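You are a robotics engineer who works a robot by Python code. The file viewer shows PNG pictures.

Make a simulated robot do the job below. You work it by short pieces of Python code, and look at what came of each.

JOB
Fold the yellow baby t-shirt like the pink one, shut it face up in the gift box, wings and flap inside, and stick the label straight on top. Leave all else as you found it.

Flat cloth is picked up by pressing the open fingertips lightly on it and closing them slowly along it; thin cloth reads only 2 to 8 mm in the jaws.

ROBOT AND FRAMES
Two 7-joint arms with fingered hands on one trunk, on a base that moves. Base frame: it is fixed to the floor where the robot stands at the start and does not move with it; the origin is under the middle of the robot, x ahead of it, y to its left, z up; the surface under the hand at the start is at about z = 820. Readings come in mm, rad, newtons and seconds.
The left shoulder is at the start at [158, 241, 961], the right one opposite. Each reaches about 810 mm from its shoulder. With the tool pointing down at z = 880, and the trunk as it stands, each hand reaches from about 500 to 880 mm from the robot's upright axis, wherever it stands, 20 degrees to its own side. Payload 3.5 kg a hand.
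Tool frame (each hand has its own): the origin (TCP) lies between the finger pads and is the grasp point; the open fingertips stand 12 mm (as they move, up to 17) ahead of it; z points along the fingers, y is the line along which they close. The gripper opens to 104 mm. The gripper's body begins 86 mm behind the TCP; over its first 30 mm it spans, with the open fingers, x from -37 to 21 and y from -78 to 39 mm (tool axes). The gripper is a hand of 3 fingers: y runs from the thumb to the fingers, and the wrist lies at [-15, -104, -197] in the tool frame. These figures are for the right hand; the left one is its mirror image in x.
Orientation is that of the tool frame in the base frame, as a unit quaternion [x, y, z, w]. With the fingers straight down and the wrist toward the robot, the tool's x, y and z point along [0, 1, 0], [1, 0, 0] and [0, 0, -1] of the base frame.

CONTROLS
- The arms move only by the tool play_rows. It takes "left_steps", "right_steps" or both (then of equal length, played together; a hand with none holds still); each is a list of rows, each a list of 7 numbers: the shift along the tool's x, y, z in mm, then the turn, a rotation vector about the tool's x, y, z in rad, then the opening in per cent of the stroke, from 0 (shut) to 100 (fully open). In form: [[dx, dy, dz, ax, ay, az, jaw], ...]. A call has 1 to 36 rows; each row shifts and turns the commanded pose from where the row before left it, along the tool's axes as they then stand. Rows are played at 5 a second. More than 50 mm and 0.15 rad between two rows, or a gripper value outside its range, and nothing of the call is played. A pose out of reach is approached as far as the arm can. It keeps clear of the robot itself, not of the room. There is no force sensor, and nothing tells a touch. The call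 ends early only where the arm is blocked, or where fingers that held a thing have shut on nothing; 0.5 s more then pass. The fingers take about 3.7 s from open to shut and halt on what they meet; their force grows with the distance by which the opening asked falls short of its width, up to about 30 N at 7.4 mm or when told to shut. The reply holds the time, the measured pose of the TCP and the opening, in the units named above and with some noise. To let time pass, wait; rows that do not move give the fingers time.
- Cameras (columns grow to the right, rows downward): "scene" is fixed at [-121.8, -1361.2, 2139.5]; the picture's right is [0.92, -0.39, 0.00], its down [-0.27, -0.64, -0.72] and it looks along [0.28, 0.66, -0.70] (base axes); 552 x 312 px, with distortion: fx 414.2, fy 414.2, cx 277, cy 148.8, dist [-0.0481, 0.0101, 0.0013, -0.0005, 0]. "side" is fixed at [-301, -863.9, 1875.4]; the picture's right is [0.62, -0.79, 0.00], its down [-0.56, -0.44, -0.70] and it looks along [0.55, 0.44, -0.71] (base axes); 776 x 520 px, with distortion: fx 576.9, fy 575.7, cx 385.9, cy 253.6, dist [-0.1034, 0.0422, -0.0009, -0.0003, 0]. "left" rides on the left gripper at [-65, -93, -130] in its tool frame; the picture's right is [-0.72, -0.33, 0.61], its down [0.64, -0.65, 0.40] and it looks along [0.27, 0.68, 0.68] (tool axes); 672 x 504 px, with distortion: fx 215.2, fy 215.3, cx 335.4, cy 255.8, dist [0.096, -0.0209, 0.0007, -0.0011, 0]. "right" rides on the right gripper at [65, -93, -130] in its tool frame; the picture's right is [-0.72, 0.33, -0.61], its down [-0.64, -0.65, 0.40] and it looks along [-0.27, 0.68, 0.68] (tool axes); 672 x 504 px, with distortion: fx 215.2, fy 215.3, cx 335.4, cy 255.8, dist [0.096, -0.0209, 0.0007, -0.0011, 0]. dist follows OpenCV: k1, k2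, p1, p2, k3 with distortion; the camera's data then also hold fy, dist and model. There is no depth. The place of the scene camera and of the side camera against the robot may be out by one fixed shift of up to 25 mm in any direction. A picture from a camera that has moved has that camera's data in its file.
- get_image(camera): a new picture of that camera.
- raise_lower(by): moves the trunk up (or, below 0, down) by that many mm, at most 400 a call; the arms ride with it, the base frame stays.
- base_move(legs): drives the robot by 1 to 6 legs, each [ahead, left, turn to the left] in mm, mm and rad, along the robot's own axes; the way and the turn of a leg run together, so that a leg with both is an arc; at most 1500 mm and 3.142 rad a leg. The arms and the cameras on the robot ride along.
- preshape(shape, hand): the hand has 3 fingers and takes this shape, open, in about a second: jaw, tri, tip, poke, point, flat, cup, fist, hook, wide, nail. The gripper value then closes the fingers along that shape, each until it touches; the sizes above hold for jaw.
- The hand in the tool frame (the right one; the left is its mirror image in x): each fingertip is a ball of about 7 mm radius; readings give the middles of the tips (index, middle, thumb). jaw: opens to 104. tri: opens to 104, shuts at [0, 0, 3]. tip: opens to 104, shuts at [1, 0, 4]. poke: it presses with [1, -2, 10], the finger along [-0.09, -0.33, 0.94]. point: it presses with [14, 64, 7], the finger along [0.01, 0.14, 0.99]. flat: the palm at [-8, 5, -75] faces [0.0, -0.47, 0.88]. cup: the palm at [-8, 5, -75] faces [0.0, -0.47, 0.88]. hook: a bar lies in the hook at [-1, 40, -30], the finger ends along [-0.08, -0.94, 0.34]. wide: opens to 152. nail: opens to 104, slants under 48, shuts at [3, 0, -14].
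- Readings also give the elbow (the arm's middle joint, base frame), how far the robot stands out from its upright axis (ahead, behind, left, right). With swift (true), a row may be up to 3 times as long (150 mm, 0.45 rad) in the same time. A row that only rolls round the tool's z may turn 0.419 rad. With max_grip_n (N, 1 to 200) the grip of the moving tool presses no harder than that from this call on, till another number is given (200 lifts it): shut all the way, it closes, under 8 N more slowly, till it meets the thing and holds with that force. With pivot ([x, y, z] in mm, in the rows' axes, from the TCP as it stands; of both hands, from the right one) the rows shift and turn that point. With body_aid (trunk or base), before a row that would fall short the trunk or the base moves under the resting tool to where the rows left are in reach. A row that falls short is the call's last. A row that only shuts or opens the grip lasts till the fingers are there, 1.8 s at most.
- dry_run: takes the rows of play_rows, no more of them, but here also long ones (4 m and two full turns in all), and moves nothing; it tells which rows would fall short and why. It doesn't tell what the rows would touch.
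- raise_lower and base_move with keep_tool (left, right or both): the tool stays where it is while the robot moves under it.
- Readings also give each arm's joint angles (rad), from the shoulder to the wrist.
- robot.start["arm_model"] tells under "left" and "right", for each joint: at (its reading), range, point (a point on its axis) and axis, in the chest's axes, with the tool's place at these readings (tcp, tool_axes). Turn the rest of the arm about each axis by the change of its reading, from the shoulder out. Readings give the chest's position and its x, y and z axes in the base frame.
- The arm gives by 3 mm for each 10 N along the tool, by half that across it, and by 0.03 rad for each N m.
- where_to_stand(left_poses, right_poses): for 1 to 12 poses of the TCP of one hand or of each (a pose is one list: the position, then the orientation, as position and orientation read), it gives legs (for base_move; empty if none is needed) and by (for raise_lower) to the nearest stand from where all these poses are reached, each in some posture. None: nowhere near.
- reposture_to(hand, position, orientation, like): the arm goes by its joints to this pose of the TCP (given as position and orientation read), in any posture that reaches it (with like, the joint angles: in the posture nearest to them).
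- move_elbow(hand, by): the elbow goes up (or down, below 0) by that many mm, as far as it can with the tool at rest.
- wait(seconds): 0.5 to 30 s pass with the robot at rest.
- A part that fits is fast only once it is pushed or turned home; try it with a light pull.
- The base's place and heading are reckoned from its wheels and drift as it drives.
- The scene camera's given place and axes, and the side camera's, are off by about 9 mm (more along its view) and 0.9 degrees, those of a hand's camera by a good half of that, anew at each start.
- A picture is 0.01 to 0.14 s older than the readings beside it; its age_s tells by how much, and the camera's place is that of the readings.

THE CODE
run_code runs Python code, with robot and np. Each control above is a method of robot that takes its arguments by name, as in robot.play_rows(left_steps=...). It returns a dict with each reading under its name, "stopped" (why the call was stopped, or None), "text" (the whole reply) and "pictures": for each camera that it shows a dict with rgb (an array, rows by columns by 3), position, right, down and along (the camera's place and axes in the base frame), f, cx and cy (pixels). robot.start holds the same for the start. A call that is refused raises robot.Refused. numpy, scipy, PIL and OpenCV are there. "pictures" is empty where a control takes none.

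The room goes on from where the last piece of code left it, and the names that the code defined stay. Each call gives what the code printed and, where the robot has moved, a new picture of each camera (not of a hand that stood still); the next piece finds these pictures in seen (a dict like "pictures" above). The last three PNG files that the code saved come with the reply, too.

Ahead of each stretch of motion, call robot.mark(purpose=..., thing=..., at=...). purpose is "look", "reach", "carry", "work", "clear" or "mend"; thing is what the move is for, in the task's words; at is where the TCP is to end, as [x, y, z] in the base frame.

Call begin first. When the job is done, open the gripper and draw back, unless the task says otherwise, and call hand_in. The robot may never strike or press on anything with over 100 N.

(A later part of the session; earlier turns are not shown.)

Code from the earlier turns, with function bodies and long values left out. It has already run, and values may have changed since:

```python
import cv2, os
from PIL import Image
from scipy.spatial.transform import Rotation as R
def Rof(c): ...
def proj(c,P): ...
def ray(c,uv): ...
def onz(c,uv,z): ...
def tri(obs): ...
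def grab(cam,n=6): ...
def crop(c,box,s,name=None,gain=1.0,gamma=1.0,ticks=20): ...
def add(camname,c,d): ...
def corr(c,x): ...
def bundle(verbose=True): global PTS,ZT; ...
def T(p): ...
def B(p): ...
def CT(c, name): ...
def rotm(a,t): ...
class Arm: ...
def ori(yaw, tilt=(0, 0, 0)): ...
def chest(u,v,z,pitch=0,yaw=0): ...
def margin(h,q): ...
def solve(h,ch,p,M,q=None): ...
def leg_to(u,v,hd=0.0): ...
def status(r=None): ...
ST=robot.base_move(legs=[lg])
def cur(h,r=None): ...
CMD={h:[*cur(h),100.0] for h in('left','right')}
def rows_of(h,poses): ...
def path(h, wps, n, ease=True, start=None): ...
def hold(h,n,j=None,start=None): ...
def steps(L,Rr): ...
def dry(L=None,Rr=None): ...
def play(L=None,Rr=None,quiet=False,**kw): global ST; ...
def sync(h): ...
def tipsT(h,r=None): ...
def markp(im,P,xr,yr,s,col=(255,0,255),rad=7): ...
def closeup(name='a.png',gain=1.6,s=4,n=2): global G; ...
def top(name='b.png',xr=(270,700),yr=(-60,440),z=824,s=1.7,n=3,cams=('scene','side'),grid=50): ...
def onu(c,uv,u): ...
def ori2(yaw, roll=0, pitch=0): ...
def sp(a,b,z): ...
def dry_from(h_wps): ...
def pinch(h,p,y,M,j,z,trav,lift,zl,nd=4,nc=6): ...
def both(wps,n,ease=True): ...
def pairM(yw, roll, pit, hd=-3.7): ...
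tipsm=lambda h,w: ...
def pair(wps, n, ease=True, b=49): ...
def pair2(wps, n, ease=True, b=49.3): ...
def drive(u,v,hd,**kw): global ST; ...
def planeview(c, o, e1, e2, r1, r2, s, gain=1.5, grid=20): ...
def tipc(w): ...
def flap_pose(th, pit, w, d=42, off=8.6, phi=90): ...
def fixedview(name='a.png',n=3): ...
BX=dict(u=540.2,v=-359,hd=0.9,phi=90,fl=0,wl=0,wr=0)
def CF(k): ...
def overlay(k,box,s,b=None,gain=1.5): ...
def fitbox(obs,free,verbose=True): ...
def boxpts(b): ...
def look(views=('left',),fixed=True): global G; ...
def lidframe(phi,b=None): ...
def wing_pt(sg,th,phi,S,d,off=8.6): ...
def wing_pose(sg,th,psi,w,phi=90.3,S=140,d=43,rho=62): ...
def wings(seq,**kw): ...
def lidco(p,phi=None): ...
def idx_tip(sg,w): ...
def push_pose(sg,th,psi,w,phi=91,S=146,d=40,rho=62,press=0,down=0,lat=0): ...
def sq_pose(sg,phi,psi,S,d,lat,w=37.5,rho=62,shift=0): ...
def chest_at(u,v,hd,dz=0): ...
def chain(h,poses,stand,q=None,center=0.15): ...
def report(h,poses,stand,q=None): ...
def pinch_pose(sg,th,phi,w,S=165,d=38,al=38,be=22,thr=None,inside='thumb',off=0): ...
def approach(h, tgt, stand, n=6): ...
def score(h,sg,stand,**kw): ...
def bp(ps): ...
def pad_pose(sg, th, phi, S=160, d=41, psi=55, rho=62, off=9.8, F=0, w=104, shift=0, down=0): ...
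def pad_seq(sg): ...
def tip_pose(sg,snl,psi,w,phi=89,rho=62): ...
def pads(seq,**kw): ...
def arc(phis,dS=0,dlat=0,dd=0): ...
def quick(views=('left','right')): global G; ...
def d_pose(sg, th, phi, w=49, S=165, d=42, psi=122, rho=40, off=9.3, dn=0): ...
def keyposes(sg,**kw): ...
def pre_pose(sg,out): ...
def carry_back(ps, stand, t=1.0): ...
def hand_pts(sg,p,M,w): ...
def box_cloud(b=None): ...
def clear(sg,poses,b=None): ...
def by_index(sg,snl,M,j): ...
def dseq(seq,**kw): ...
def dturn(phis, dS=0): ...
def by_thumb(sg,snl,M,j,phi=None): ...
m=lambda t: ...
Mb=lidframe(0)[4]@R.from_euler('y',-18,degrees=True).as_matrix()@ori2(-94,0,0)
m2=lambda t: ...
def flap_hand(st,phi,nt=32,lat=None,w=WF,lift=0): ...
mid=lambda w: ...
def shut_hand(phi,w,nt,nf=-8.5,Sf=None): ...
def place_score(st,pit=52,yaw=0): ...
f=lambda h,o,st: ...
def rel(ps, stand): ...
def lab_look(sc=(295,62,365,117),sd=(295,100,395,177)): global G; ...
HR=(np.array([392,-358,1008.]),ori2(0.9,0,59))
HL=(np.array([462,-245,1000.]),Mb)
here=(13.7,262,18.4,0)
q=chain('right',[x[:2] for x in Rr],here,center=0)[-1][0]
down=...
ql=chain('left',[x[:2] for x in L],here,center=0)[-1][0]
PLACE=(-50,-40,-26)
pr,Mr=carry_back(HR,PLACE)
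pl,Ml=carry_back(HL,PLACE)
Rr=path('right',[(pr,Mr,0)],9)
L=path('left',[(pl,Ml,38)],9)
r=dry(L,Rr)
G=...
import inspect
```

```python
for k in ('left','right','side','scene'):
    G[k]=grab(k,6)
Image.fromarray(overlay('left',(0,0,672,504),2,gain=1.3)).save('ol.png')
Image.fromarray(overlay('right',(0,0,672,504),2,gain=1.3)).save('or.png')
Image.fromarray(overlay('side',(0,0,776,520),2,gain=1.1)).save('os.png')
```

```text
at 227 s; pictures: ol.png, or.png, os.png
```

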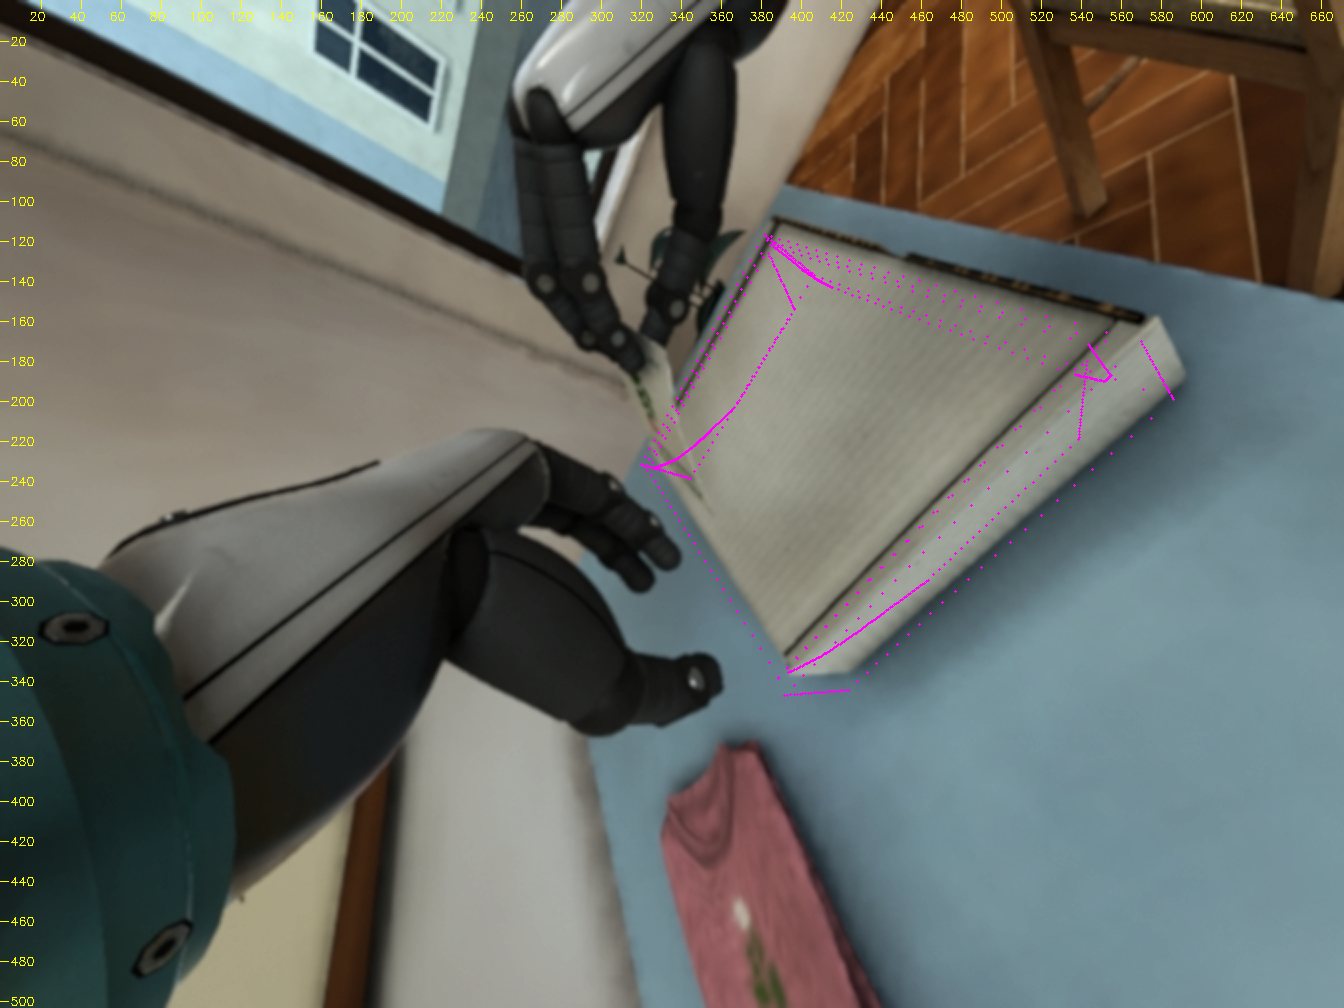

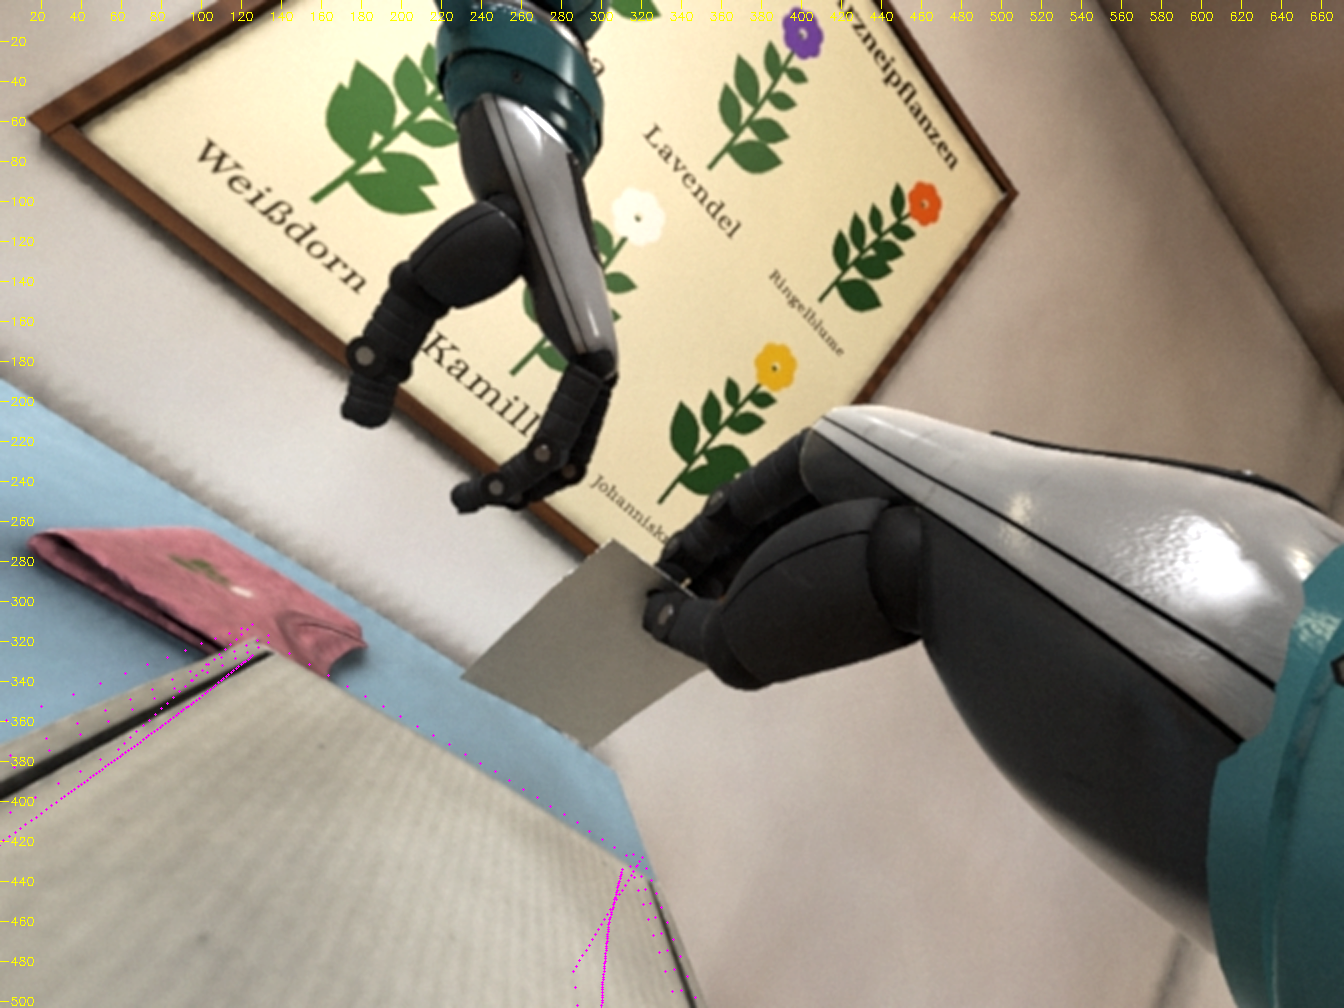

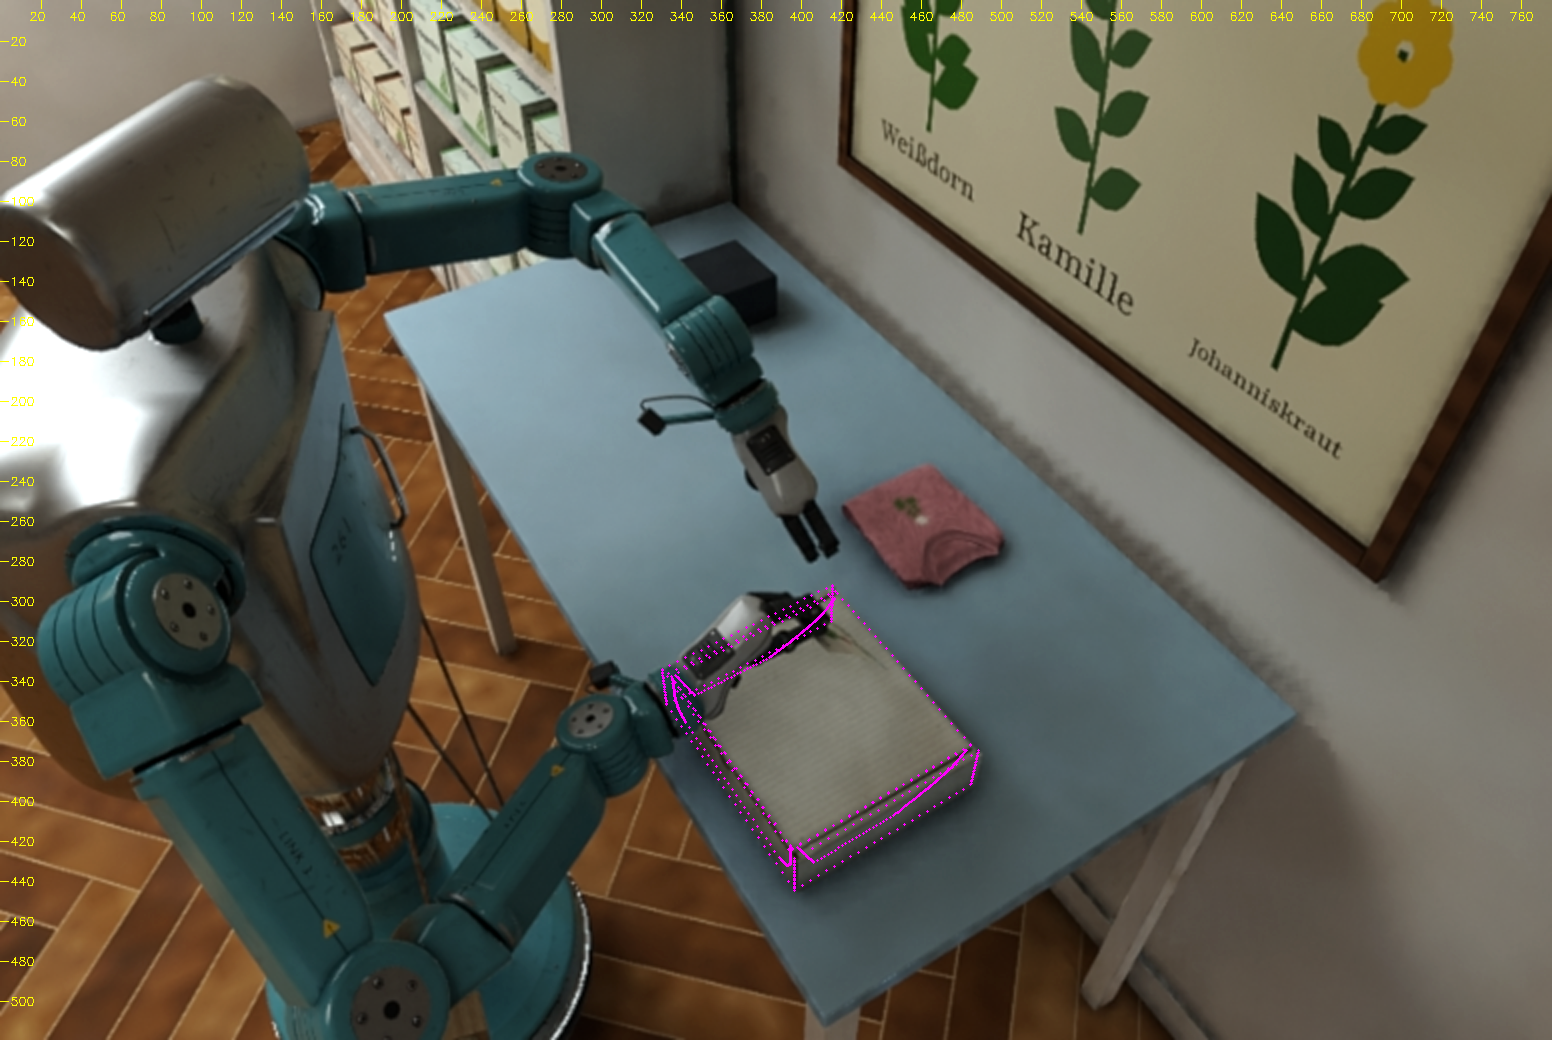

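```python
a=crop(G['left'],(540,140,610,200),9,gain=1.5,ticks=10)
b=crop(G['left'],(375,300,445,360),9,gain=1.5,ticks=10)
c=crop(G['left'],(360,85,430,145),9,gain=1.5,ticks=10)
d=crop(G['right'],(100,295,170,355),9,gain=1.2,ticks=10)
e=crop(G['right'],(290,410,360,470),9,gain=1.2,ticks=10)
f=crop(G['left'],(300,160,370,220),9,gain=1.5,ticks=10)
Image.fromarray(np.vstack([np.hstack([a,b,c]),np.hstack([d,e,f])])).save('corn.png')
crop(G['right'],(215,250,375,390),9,'lab.png',gain=1.4,ticks=10)
crop(G['left'],(295,155,385,275),10,'lab2.png',gain=1.6,ticks=10);
```

```text
at 227 s; pictures: corn.png, lab.png, lab2.png
```

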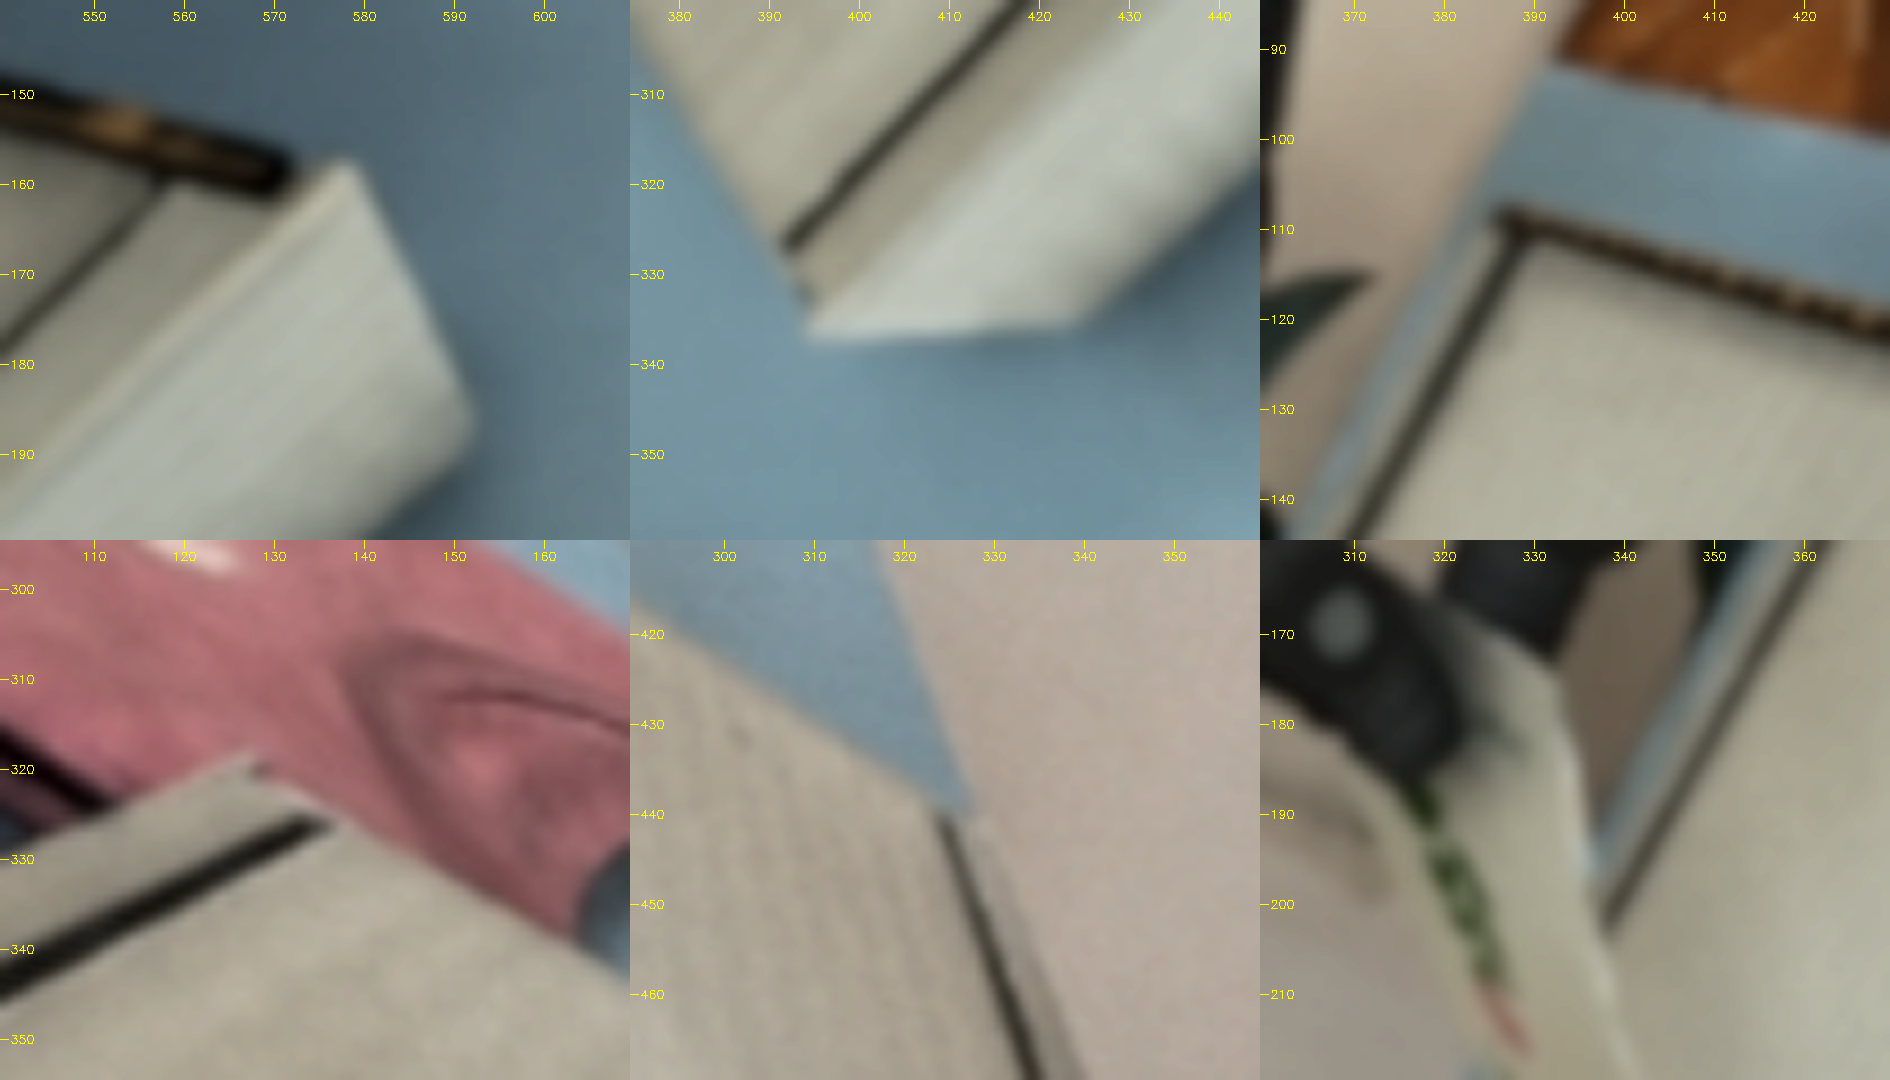

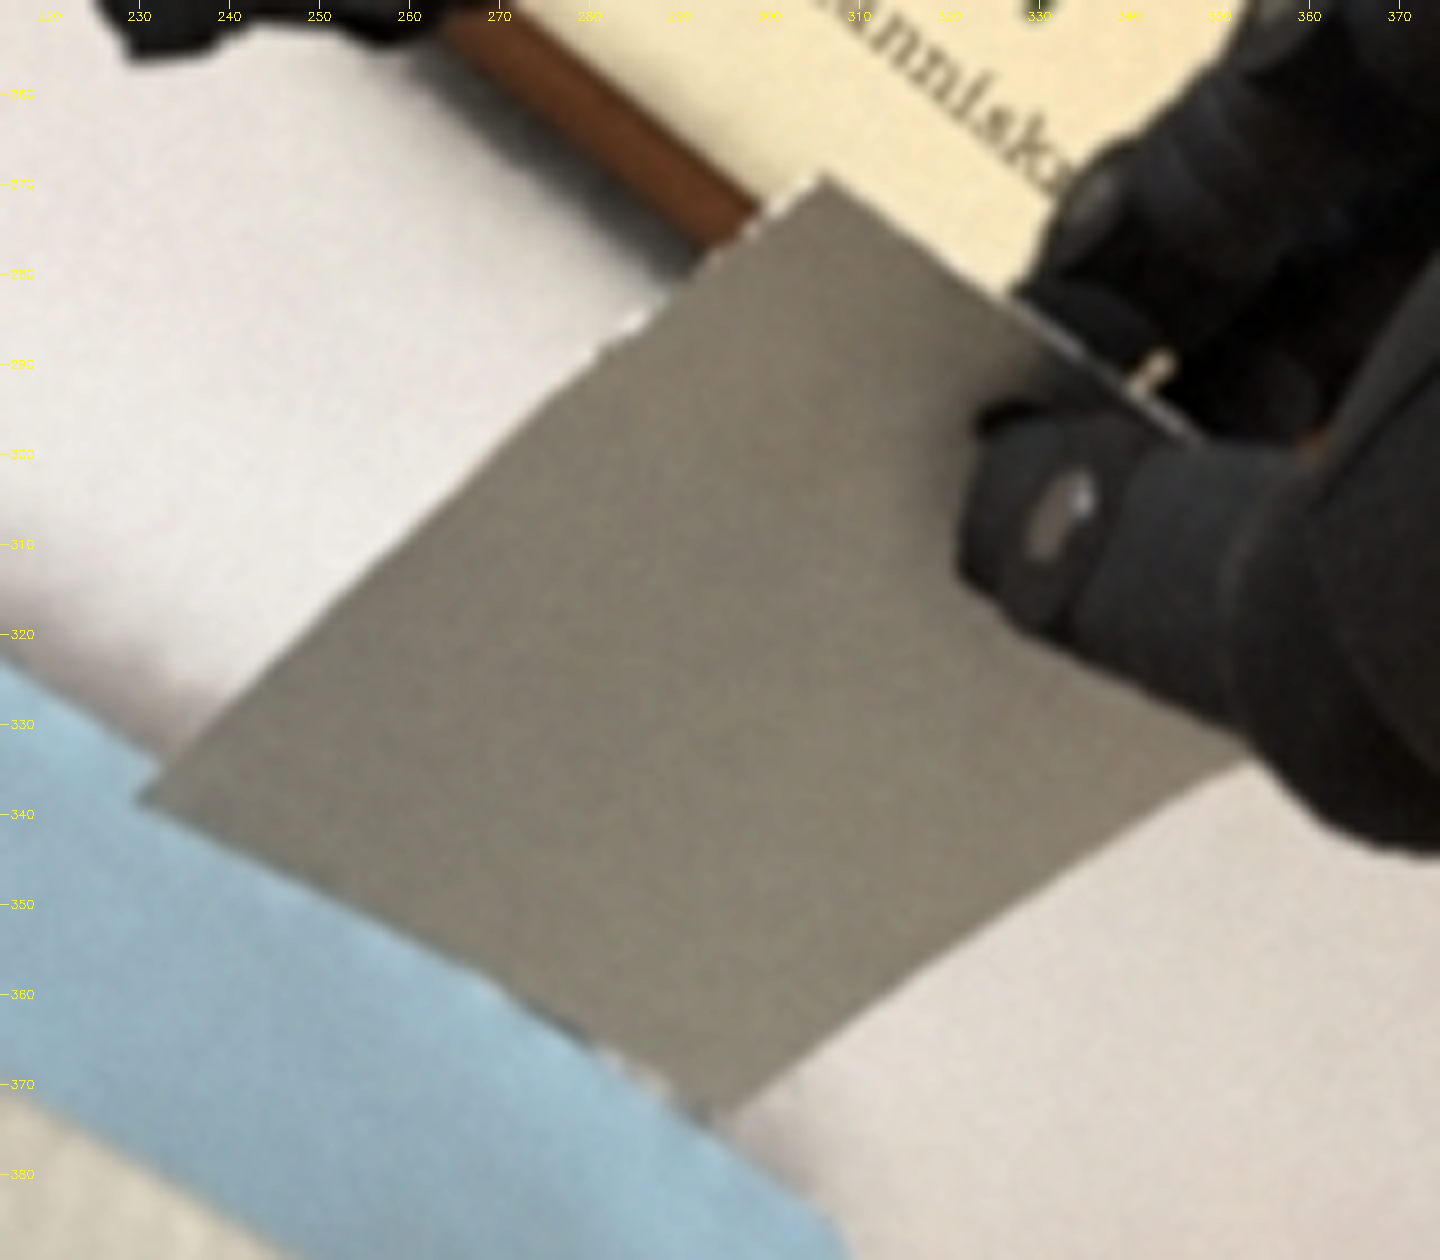

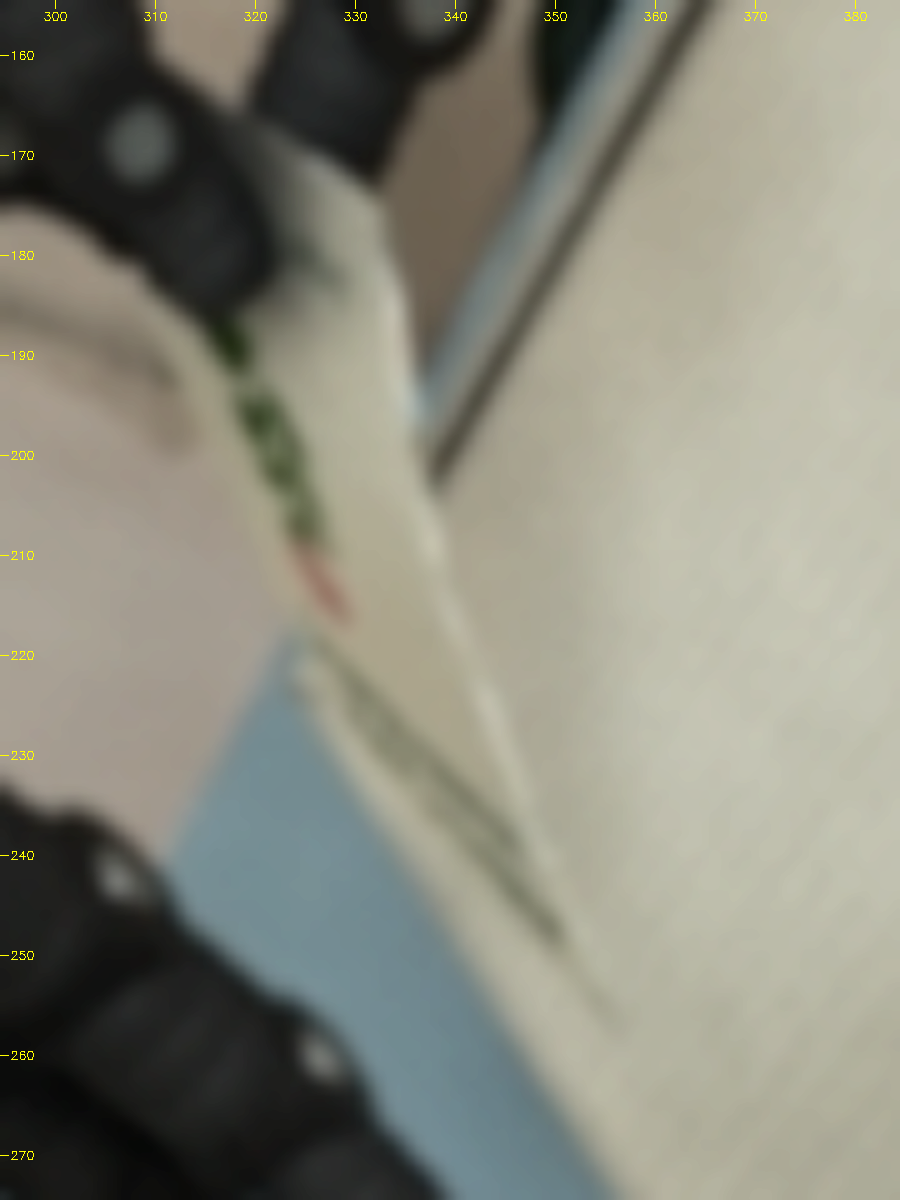

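```python
BX_fixedcams=dict(BX)
obsL=[('left','tFL',(578,157.5)),('left','tBL',(394,337)),('left','bFL',(592.5,187)),('left','bBL',(424.5,336)),('left','tFR',(386,107.5))]
obsR=[('right','tBL',(127.5,318)),('right','tBR',(328,441))]
fitbox(obsL,['u','v','hd']); BL=dict(BX)
fitbox(obsR,['u','v','hd']); BR=dict(BX)
fitbox(obsL+obsR,['u','v','hd'])
cl,cr=CF('left'),CF('right')
for n,uv in [('tFL',(578,157.5)),('tBL',(394,337)),('tFR',(386,107.5)),('lidFL',(558,160.5)),('lidBL',(391.5,327)),('lidFR',(389,111.5))]:
    print(n,onz(cl,uv,885).round(1))
for n,uv in [('tBL',(127.5,318)),('tBR',(328,441)),('hL',(135,326)),('hR',(324,439.5))]:
    print(n,onz(cr,uv,885).round(1))
print('tBL tri',tri([(cl,(394,337)),(cr,(127.5,318))]))
print('hL tri',tri([(cl,(391.5,327)),(cr,(135,326))]))
print('label NL',tri([(cl,(332.5,174)),(cr,(306,269))]))
print('label FL',tri([(cl,(357.5,258)),(cr,(229.5,338.5))]))
print('label FR',tri([(cl,(325,222)),(cr,(294.5,374))]))
print(cur('right')[0], tipsT('right').round(1))
print(proj(cl,tipsT('right')).round(1)); print(proj(cr,tipsT('left')).round(1)); print(proj(cr,tipsT('right')).round(1));print(proj(cl,tipsT('left')).round(1))
```

```text
{'u': 510.5, 'v': -364.2, 'hd': 0.0, 'phi': 0.0, 'fl': 90, 'wl': 90, 'wr': 90} res [1.  0.8 1.1 0.4 0.8]
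{'u': 508.6, 'v': -364.6, 'hd': -0.6, 'phi': 0.0, 'fl': 90, 'wl': 90, 'wr': 90} res [0.2 0.5]
{'u': 510.1, 'v': -364.7, 'hd': -0.1, 'phi': 0.0, 'fl': 90, 'wl': 90, 'wr': 90} res [1.  1.  1.1 0.3 1.2 0.4 1.8]
tFL [ 295.4 -235.4  885. ]
tBL [ 510.2 -235.4  885. ]
tFR [ 295.6 -490.7  885. ]
lidFL [ 300.2 -243.9  885. ]
lidBL [ 505.5 -245.4  885. ]
lidFR [ 299.2 -478.   885. ]
tBL [ 510.7 -236.4  885. ]
tBR [ 507.4 -492.   885. ]
hL [ 504.2 -246.9  885. ]
hR [ 505.1 -484.5  885. ]
tBL tri (array([ 510.8, -236. ,  884.6]), array([0.4, 0.4]))
hL tri (array([ 506.5, -246.3,  883.8]), array([0.3, 0.3]))
label NL (array([ 388.3, -316. , 1011. ]), array([0.2, 0.2]))
label FL (array([ 464.2, -315.6,  927.8]), array([0.4, 0.4]))
label FR (array([ 464.4, -391.5,  938.7]), array([6.3, 6.3]))
[ 395.40985994 -352.1214033  1007.9       ] [[ 401.4 -345.6 1012.7]
 [ 403.4 -362.9 1013.5]
 [ 394.5 -352.5 1003.9]]
[[313.6 174.6]
 [307.  170. ]
 [322.  169.3]]
[[234.3 247.5]
 [240.7 245.1]
 [184.2 204.2]]
[[331.9 290.7]
 [347.1 302.5]
 [334.4 306.7]]
[[332.1 275.2]
 [318.4 287. ]
 [349.4 334.5]]
at 227 s; pictures: none, as the robot has not moved
```

```python
def edgepts(c,a,b,n=25,hw=3.0):
    g=c['rgb'].astype(np.float32)
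    a=np.array(a,float);b=np.array(b,float);d=(b-a)/np.linalg.norm(b-a);nn=np.array([-d[1],d[0]])
    out=[]
    ts=np.arange(-hw,hw+.01,0.1)
    for s in np.linspace(0,1,n):
        p=a+s*(b-a); q=(p+ts[:,None]*nn).astype(np.float32)
        v=cv2.remap(g,q[None,:,0].copy(),q[None,:,1].copy(),cv2.INTER_CUBIC)[0]
        gr=np.linalg.norm(v[6:]-v[:-6],axis=1); w=np.clip(gr-0.5*gr.max(),0,None)
        t=(ts[3:-3]*w).sum()/w.sum(); out.append(p+t*nn)
    return np.array(out)
def plane(c,pts):
    v=ray(c,pts); U,S,Vt=np.linalg.svd(v); return Vt[2],S[2]/np.sqrt(len(pts))*215
ne=edgepts(cr,(308,270.5),(325,282)); fe=edgepts(cr,(233,340),(277,364))
n1,e1=plane(cr,ne); n2,e2=plane(cr,fe)
d=np.cross(n1,n2); d/=np.linalg.norm(d); d*=np.sign(d[1]); print('d',d.round(3),e1,e2)
# level assumption
for nme,n in (('near',n1),('far',n2)):
    dd=np.cross(n,[0,0,1]); dd/=np.linalg.norm(dd); dd*=np.sign(dd[1]); print(nme,'n',n.round(3),'yaw if level',np.degrees(np.arctan2(-dd[0],dd[1])).round(2))
# box back edge in right cam
be=edgepts(cr,(170,341),(315,434)); n3,e3=plane(cr,be); dd=np.cross(n3,[0,0,1]); dd/=np.linalg.norm(dd); dd*=np.sign(dd[1]); print('box back',e3,np.degrees(np.arctan2(-dd[0],dd[1])).round(2))
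FL=np.array([464.2,-315.6,927.8]); v=ray(cr,(294.5,374))[0]
for W in (76,78,80):
    t=(FL[1]-W-cr['position'][1])/v[1]; print(W,(cr['position']+t*v).round(1))
print(cr['position'],cl['position'])
# left side edge planes
le=edgepts(cr,(233,335),(278,291)); n4,e4=plane(cr,le); print('left edge',n4,e4)
Mr=cur('right')[1]; print('tool x',Mr[:,0].round(4), np.degrees(np.arctan2(-Mr[0,0],Mr[1,0])))
```

```text
d [-0.067  0.996 -0.061] 0.09894577351891005 0.2555691697171382
near n [-0.108  0.053  0.993] yaw if level -26.29
far n [0.287 0.078 0.955] yaw if level 15.15
box back 0.19549142995490876 -0.35
76 [ 472.5 -391.6  931.2]
78 [ 477.  -393.6  930. ]
80 [ 481.6 -395.6  928.8]
[ 238.54828648 -289.36871483  993.73855423] [ 361.41240007 -140.95345338 1105.29580807]
left edge [-0.14656246 -0.98241215 -0.11569709] 0.13548191919997982
tool x [-0.0306  0.9995  0.0013] 1.75591598363286
at 227 s; pictures: none, as the robot has not moved
```

```python
def linepts(c,a,b,n=25,hw=2.5):
    g=c['rgb'].astype(np.float32).mean(2)
    a=np.array(a,float);b=np.array(b,float);d=(b-a)/np.linalg.norm(b-a);nn=np.array([-d[1],d[0]])
    out=[];ts=np.arange(-hw,hw+.01,0.1)
    for s in np.linspace(0,1,n):
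        p=a+s*(b-a); q=(p+ts[:,None]*nn).astype(np.float32)
        v=cv2.remap(g,q[None,:,0].copy(),q[None,:,1].copy(),cv2.INTER_CUBIC)[0]
        v=np.linspace(v[0],v[-1],len(v))-v; w=np.clip(v-0.6*v.max(),0,None)
        out.append(p+(ts*w).sum()/(w.sum()+1e-9)*nn)
    return np.array(out)
G['left']=grab('left',20); G['right']=grab('right',12); cl,cr=CF('left'),CF('right')
g=G['left']['rgb'].astype(np.float32); hp=g-cv2.GaussianBlur(g,(0,0),6)
im=np.clip(128+hp*6,0,255).astype(np.uint8)
crop(im,(295,155,385,275),10,'hp.png',ticks=10)
f2=linepts(cl,(331,229.5),(355,255.5)); n5,e5=plane(cl,f2); print(n5,e5)
f3=linepts(cl,(328,221),(345,238),hw=1.8); n6,e6=plane(cl,f3); print(n6,e6)
for nm,(a,b) in dict(far_far=(n2,n5),near_far=(n1,n5),far_txt=(n2,n6),near_txt=(n1,n6)).items():
    d=np.cross(a,b); s=np.linalg.norm(d); d/=s*np.sign(d[1]); print(nm,d.round(3),'sin',round(s,2),'yaw',np.degrees(np.arctan2(-d[0],d[1])).round(2))
G['side']=grab('side',12)
g=G['side']['rgb'].astype(np.float32); hp=g-cv2.GaussianBlur(g,(0,0),6)
a=crop(np.clip(128+hp*5,0,255).astype(np.uint8),(390,285,460,350),10,ticks=10); b=crop(G['side'],(390,285,460,350),10,gain=1.8,ticks=10)
Image.fromarray(np.hstack([a,b])).save('sd.png')
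```

```text
[0.89382013 0.074375   0.4422148 ] 0.48592890543104966
[-0.91553045 -0.10806741 -0.38746024] 0.08400622269536197
far_far [-0.05   0.997 -0.066] sin 0.73 yaw 2.89
near_far [-0.054  0.997 -0.059] sin 0.94 yaw 3.07
far_txt [-0.095  0.994 -0.052] sin 0.77 yaw 5.47
near_txt [-0.091  0.994 -0.063] sin 0.96 yaw 5.2
at 227 s; pictures: hp.png, sd.png
```

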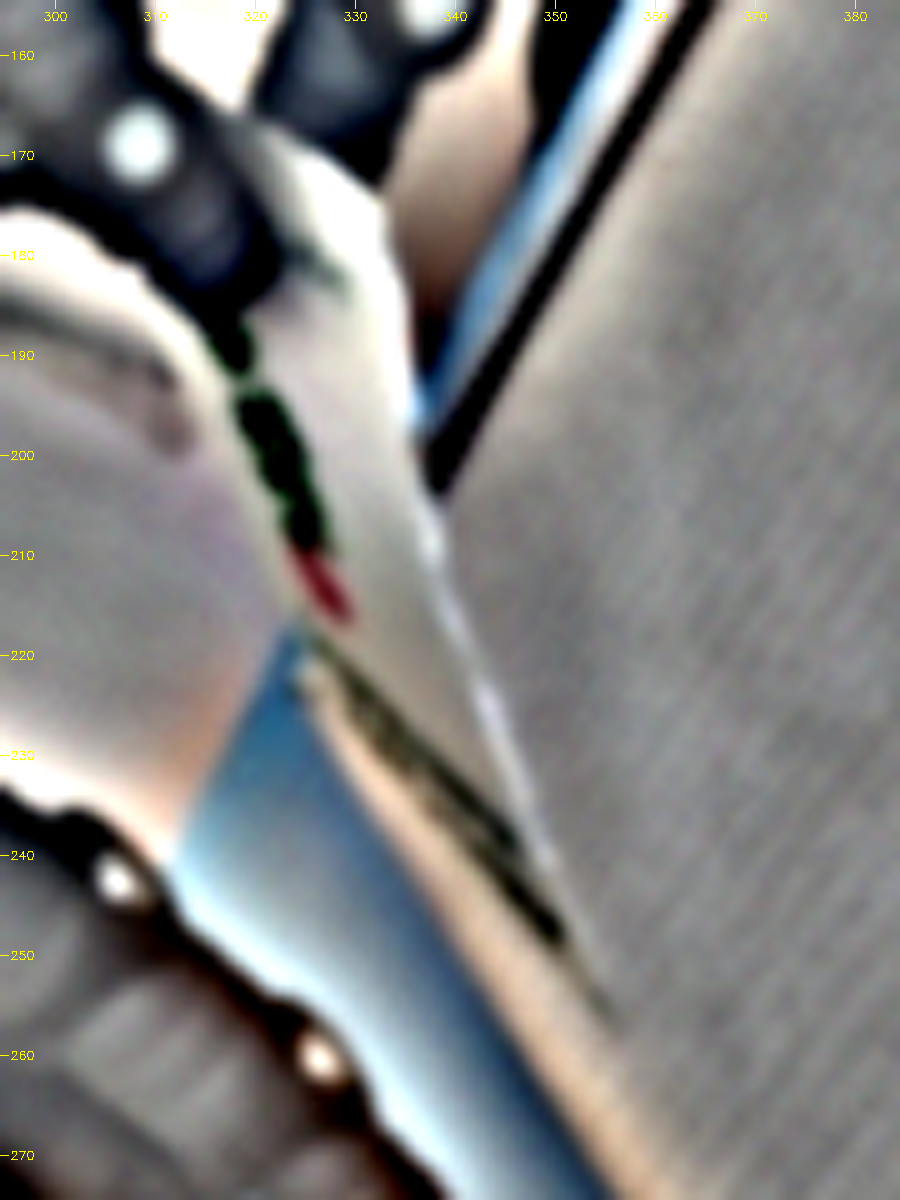

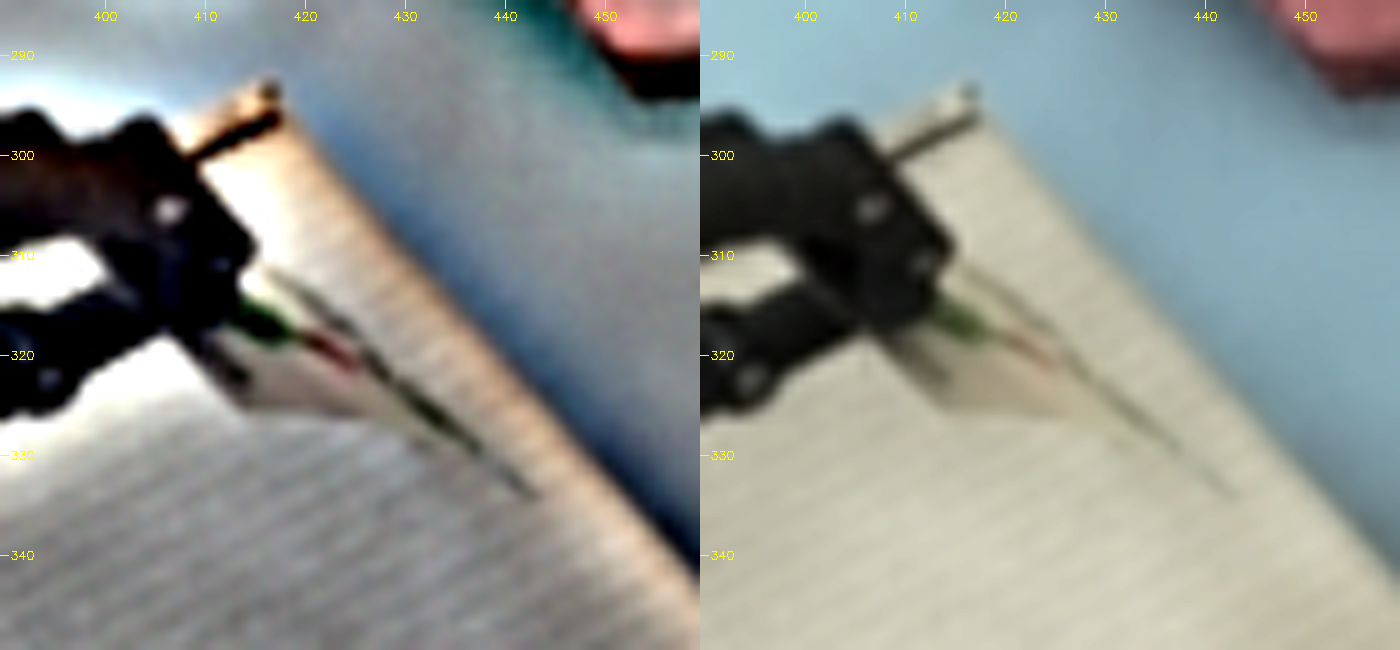

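```python
cs=CF('side')
f4=linepts(cs,(418.5,312.5),(441.5,333),hw=2.0); n7,e7=plane(cs,f4)
bb=edgepts(cs,(422,299),(478,366)); n8,e8=plane(cs,bb)
dd=np.cross(n8,[0,0,1]); dd/=np.linalg.norm(dd); dd*=np.sign(dd[1]); hs=np.degrees(np.arctan2(-dd[0],dd[1])); print('box back yaw in side cam',hs,e7,e8)
n7r=R.from_euler('z',-0.2-hs,degrees=True).apply(n7)
e=np.array([75.9,0.4,-83.2]); e/=np.linalg.norm(e)
N=np.array([n1,n2,n5,n6,n7r,e]); w=np.array([.6,1,.7,.5,1,.7])
d=np.linalg.svd(N*w[:,None])[2][2]; d*=np.sign(d[1]); print(d.round(4),np.degrees(N@d).round(2),'yaw',np.degrees(np.arctan2(-d[0],d[1])),'roll',np.degrees(np.arcsin(d[2])))
Mr=CMD['right'][1]; print('d in tool',(Mr.T@d).round(4))
dtool=Mr.T@d
print(Mr.round(3)); print(CMD['left'][1].round(3), CMD['left'][2], CMD['right'][2])
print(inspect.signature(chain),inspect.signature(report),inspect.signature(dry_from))
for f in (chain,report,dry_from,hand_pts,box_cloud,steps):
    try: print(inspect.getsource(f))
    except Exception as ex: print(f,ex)
```

```text
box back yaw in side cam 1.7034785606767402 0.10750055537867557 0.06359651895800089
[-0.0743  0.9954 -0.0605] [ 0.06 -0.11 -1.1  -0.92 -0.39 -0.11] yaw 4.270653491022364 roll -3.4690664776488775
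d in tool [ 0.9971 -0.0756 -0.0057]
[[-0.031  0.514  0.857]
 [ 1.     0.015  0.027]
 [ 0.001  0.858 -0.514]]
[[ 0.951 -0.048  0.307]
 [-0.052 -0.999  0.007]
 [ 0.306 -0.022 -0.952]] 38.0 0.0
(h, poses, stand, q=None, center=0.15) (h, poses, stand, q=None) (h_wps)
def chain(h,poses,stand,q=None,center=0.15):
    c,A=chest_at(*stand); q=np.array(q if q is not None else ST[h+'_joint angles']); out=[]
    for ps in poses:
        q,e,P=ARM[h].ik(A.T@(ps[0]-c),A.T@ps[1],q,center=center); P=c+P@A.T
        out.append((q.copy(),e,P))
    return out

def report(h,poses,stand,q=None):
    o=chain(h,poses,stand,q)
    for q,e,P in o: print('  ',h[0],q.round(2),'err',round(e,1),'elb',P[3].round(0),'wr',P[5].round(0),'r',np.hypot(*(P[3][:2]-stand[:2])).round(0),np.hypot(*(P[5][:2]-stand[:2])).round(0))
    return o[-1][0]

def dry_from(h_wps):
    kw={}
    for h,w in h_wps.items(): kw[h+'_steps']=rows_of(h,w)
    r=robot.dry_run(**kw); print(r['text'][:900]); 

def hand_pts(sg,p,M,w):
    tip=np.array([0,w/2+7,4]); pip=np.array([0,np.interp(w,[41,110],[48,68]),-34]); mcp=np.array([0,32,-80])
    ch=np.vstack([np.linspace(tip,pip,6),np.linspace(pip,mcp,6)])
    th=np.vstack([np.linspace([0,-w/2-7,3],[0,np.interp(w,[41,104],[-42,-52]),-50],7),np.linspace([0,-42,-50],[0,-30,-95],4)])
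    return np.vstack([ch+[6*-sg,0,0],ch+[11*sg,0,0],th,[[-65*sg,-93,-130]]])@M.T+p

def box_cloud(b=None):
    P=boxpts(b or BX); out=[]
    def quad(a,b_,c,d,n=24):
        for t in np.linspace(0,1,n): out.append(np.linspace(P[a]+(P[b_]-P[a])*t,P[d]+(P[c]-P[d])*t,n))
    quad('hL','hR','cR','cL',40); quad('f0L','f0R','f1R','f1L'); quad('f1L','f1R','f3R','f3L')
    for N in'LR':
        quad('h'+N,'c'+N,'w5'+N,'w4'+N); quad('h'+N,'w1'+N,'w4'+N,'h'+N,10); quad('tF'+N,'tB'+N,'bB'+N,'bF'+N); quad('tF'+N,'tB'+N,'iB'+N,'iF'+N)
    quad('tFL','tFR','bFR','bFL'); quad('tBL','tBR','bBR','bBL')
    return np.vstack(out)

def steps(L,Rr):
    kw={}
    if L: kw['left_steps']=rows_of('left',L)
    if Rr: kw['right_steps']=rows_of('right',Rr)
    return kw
at 227 s; pictures: none, as the robot has not moved
```

```python
BX.update(u=510.0,v=-364.5,hd=-0.2)
def MLab(pitch,yaw=-0.2):
    M=ori2(yaw,0,pitch); 
    # turn so that the label's cross axis (dtool) lies where tool x was
    rot=R.align_vectors([[1,0,0]],[dtool/np.linalg.norm(dtool)])[0].as_matrix()
    return M@rot
M1=MLab(59); print((M1@dtool).round(4)); 
p0,Mc=cur('right')
NL=np.array([388.3,-316,1011.]); nearmid=NL-39*d; farmid=FL-39*d
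nt=Mc.T@(nearmid-p0); ft=Mc.T@(farmid-p0); print('near mid tool',nt.round(1),'far mid tool',ft.round(1))
print('after fix',(M1@nt).round(1),(M1@ft).round(1))
stand=np.array([-53.7,-42.1,-25.2,0.])
print(chest_at(*stand)[0], T(ST['chest position']))
print(Mb.round(3), (Mb@np.array(ST['left_fingertips']).T).T.round(1))
```

```text
[0.0035 1.     0.    ]
near mid tool [-2.6  2.5 -6.5] far mid tool [ -4.6 -29.8 101.4]
after fix [-4.4 -2.7  5.3] [ 71.4  -3.2 -78. ]
[ -21.72551333  -54.6060866  1255.9       ] [ -21.7370738   -54.64823531 1255.9       ]
[[ 0.949 -0.061  0.309]
 [-0.065 -0.998  0.002]
 [ 0.308 -0.022 -0.951]] [[ -6.4 -26.3  -6.3]
 [  9.9 -27.3  -0.8]
 [  2.5  27.6  -2.5]]
at 227 s; pictures: none, as the robot has not moved
```

```python
VL=-361.5
wps=[((390,VL,968),MLab(59),0),((376,VL,940),MLab(57.5),0),((359,VL,909),MLab(56),0),((322,VL,912),MLab(56),15),((285,VL,905),MLab(50),15),((282,VL,872),MLab(45),15)]
ps=path('right',wps,24,ease=False)
post=np.array([-21,-493,920.])
def segd(p,a,b):
    t=np.clip((p-a)@(b-a)/((b-a)@(b-a)),0,1); return np.linalg.norm(a+t*(b-a)-p)
for center in (0.0,0.15):
    o=chain('right',ps,stand,center=center)
    print('center',center)
    for (q,e,P),pp in list(zip(o,ps))[::3]+[(o[-1],ps[-1])]: print(pp[0].round(0),q.round(2),round(e,1),'elb',P[3].round(0),'wr',P[5].round(0),'post',segd(post,P[3],P[5]).round(0))
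print(robot.start['arm_model']['right'])
```

```text
center 0.0
[ 395. -355.  999.] [ 0.56  0.73 -1.04  1.91 -1.1  -0.55  1.86] 0.0 elb [ -76. -498. 1046.] wr [ 172. -374. 1011.] post 120.0
[ 391. -361.  973.] [ 0.49  0.7  -1.02  1.85 -1.21 -0.58  1.96] 0.0 elb [ -82. -485. 1033.] wr [ 168. -369.  984.] post 107.0
[ 381. -362.  949.] [ 0.45  0.69 -1.03  1.82 -1.29 -0.59  2.03] 0.0 elb [ -90. -480. 1027.] wr [ 158. -367.  964.] post 100.0
[ 368. -362.  921.] [ 0.41  0.69 -1.05  1.77 -1.39 -0.6   2.12] 0.0 elb [ -98. -476. 1023.] wr [ 146. -367.  941.] post 93.0
[ 352. -362.  909.] [ 0.37  0.72 -1.06  1.79 -1.42 -0.62  2.15] 0.0 elb [-110. -478. 1025.] wr [ 129. -367.  932.] post 90.0
[ 323. -362.  912.] [ 0.31  0.79 -1.06  1.87 -1.44 -0.66  2.16] 0.0 elb [-133. -486. 1033.] wr [ 101. -367.  935.] post 92.0
[ 292. -362.  908.] [ 0.26  0.88 -1.06  1.99 -1.33 -0.67  2.06] 0.0 elb [-155. -497. 1047.] wr [  72. -367.  947.] post 100.0
[ 283. -362.  894.] [ 0.25  0.9  -1.07  2.   -1.23 -0.66  1.97] 0.0 elb [-158. -499. 1051.] wr [  66. -367.  949.] post 101.0
[ 282. -362.  872.] [ 0.26  0.87 -1.08  1.96 -1.2  -0.64  1.96] 0.0 elb [-155. -496. 1047.] wr [  68. -367.  937.] post 96.0
center 0.15
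[ 395. -355.  999.] [ 0.42  0.66 -0.86  1.91 -1.07 -0.43  1.72] 0.0 elb [ -88. -474. 1022.] wr [ 172. -374. 1011.] post 108.0
[ 391. -361.  973.] [ 0.16  0.39 -0.5   1.85 -1.01 -0.17  1.42] 0.0 elb [-111. -393.  973.] wr [ 168. -369.  984.] post 121.0
[ 381. -362.  949.] [ 0.07  0.29 -0.39  1.82 -0.91 -0.05  1.23] 0.0 elb [-122. -358.  962.] wr [ 158. -367.  964.] post 138.0
[ 368. -362.  921.] [ 0.    0.23 -0.32  1.77 -0.81  0.04  1.07] 0.0 elb [-132. -336.  958.] wr [ 146. -367.  941.] post 147.0
[ 352. -362.  909.] [-0.05  0.24 -0.3   1.79 -0.69  0.07  0.94] 0.0 elb [-147. -332.  958.] wr [ 129. -367.  932.] post 146.0
[ 323. -362.  912.] [-0.14  0.28 -0.27  1.87 -0.6   0.07  0.85] 0.0 elb [-175. -331.  964.] wr [ 101. -367.  935.] post 143.0
[ 292. -362.  908.] [-0.22  0.38 -0.29  1.99 -0.54 -0.02  0.85] 0.0 elb [-206. -349.  976.] wr [  72. -367.  947.] post 137.0
[ 283. -362.  894.] [-0.22  0.44 -0.33  2.   -0.53 -0.1   0.88] 0.0 elb [-212. -365.  983.] wr [  66. -367.  949.] post 133.0
[ 282. -362.  872.] [-0.2   0.45 -0.36  1.96 -0.54 -0.11  0.89] 0.0 elb [-208. -367.  982.] wr [  68. -367.  937.] post 130.0
{'at': [2.80806, 1.12225, -1.21178, 2.00486, 1.89368, -2.01202, 0.96918], 'range': [[-1.15192, 2.96706], [-0.40143, 2.56563], [-2.56563, 2.56563], [0.03491, 2.51327], [-2.86234, 2.86234], [-2.00713, 2.00713], [-3.00197, 3.00197]], 'point': [[20.0, -173.5, 0.0], [20.0, -240.5, 0.0], [32.8, -322.1, 37.1], [61.2, -500.6, 149.8], [54.4, -452.6, 229.9], [33.5, -311.2, 353.9], [81.0, -311.3, 326.3]], 'axis': [[0.0, -1.0, 0.0], [0.9449, 0.0, -0.3273], [0.1419, -0.9011, 0.4097], [-0.9883, -0.1524, 0.0073], [-0.1104, 0.7473, 0.6553], [0.4134, -0.5651, 0.714], [0.8644, -0.0029, -0.5028]], 'slides': [False, False, False, False, False, False, False], 'tcp': [206.3, -296.8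, 212.6], 'tool_axes': [[0.002, 1.0, -0.0024], [0.9218, -0.0009, 0.3877], [0.3877, -0.003, -0.9218]]}
at 227 s; pictures: none, as the robot has not moved
```

```python
G['scene']=grab('scene',8)
im=crop(G['scene'],(0,0,552,312),3,gain=1.3)
c=CF('scene')
for P,col in (([-10,-486,920],(255,0,255)),([-63,-497,1050],(0,255,255))):
    x,y=(proj(c,P)[0]+.5)*3; cv2.circle(im,(int(x),int(y)),5,col,1)
Image.fromarray(im).save('sc.png')
```

```text
at 227 s; pictures: sc.png
```

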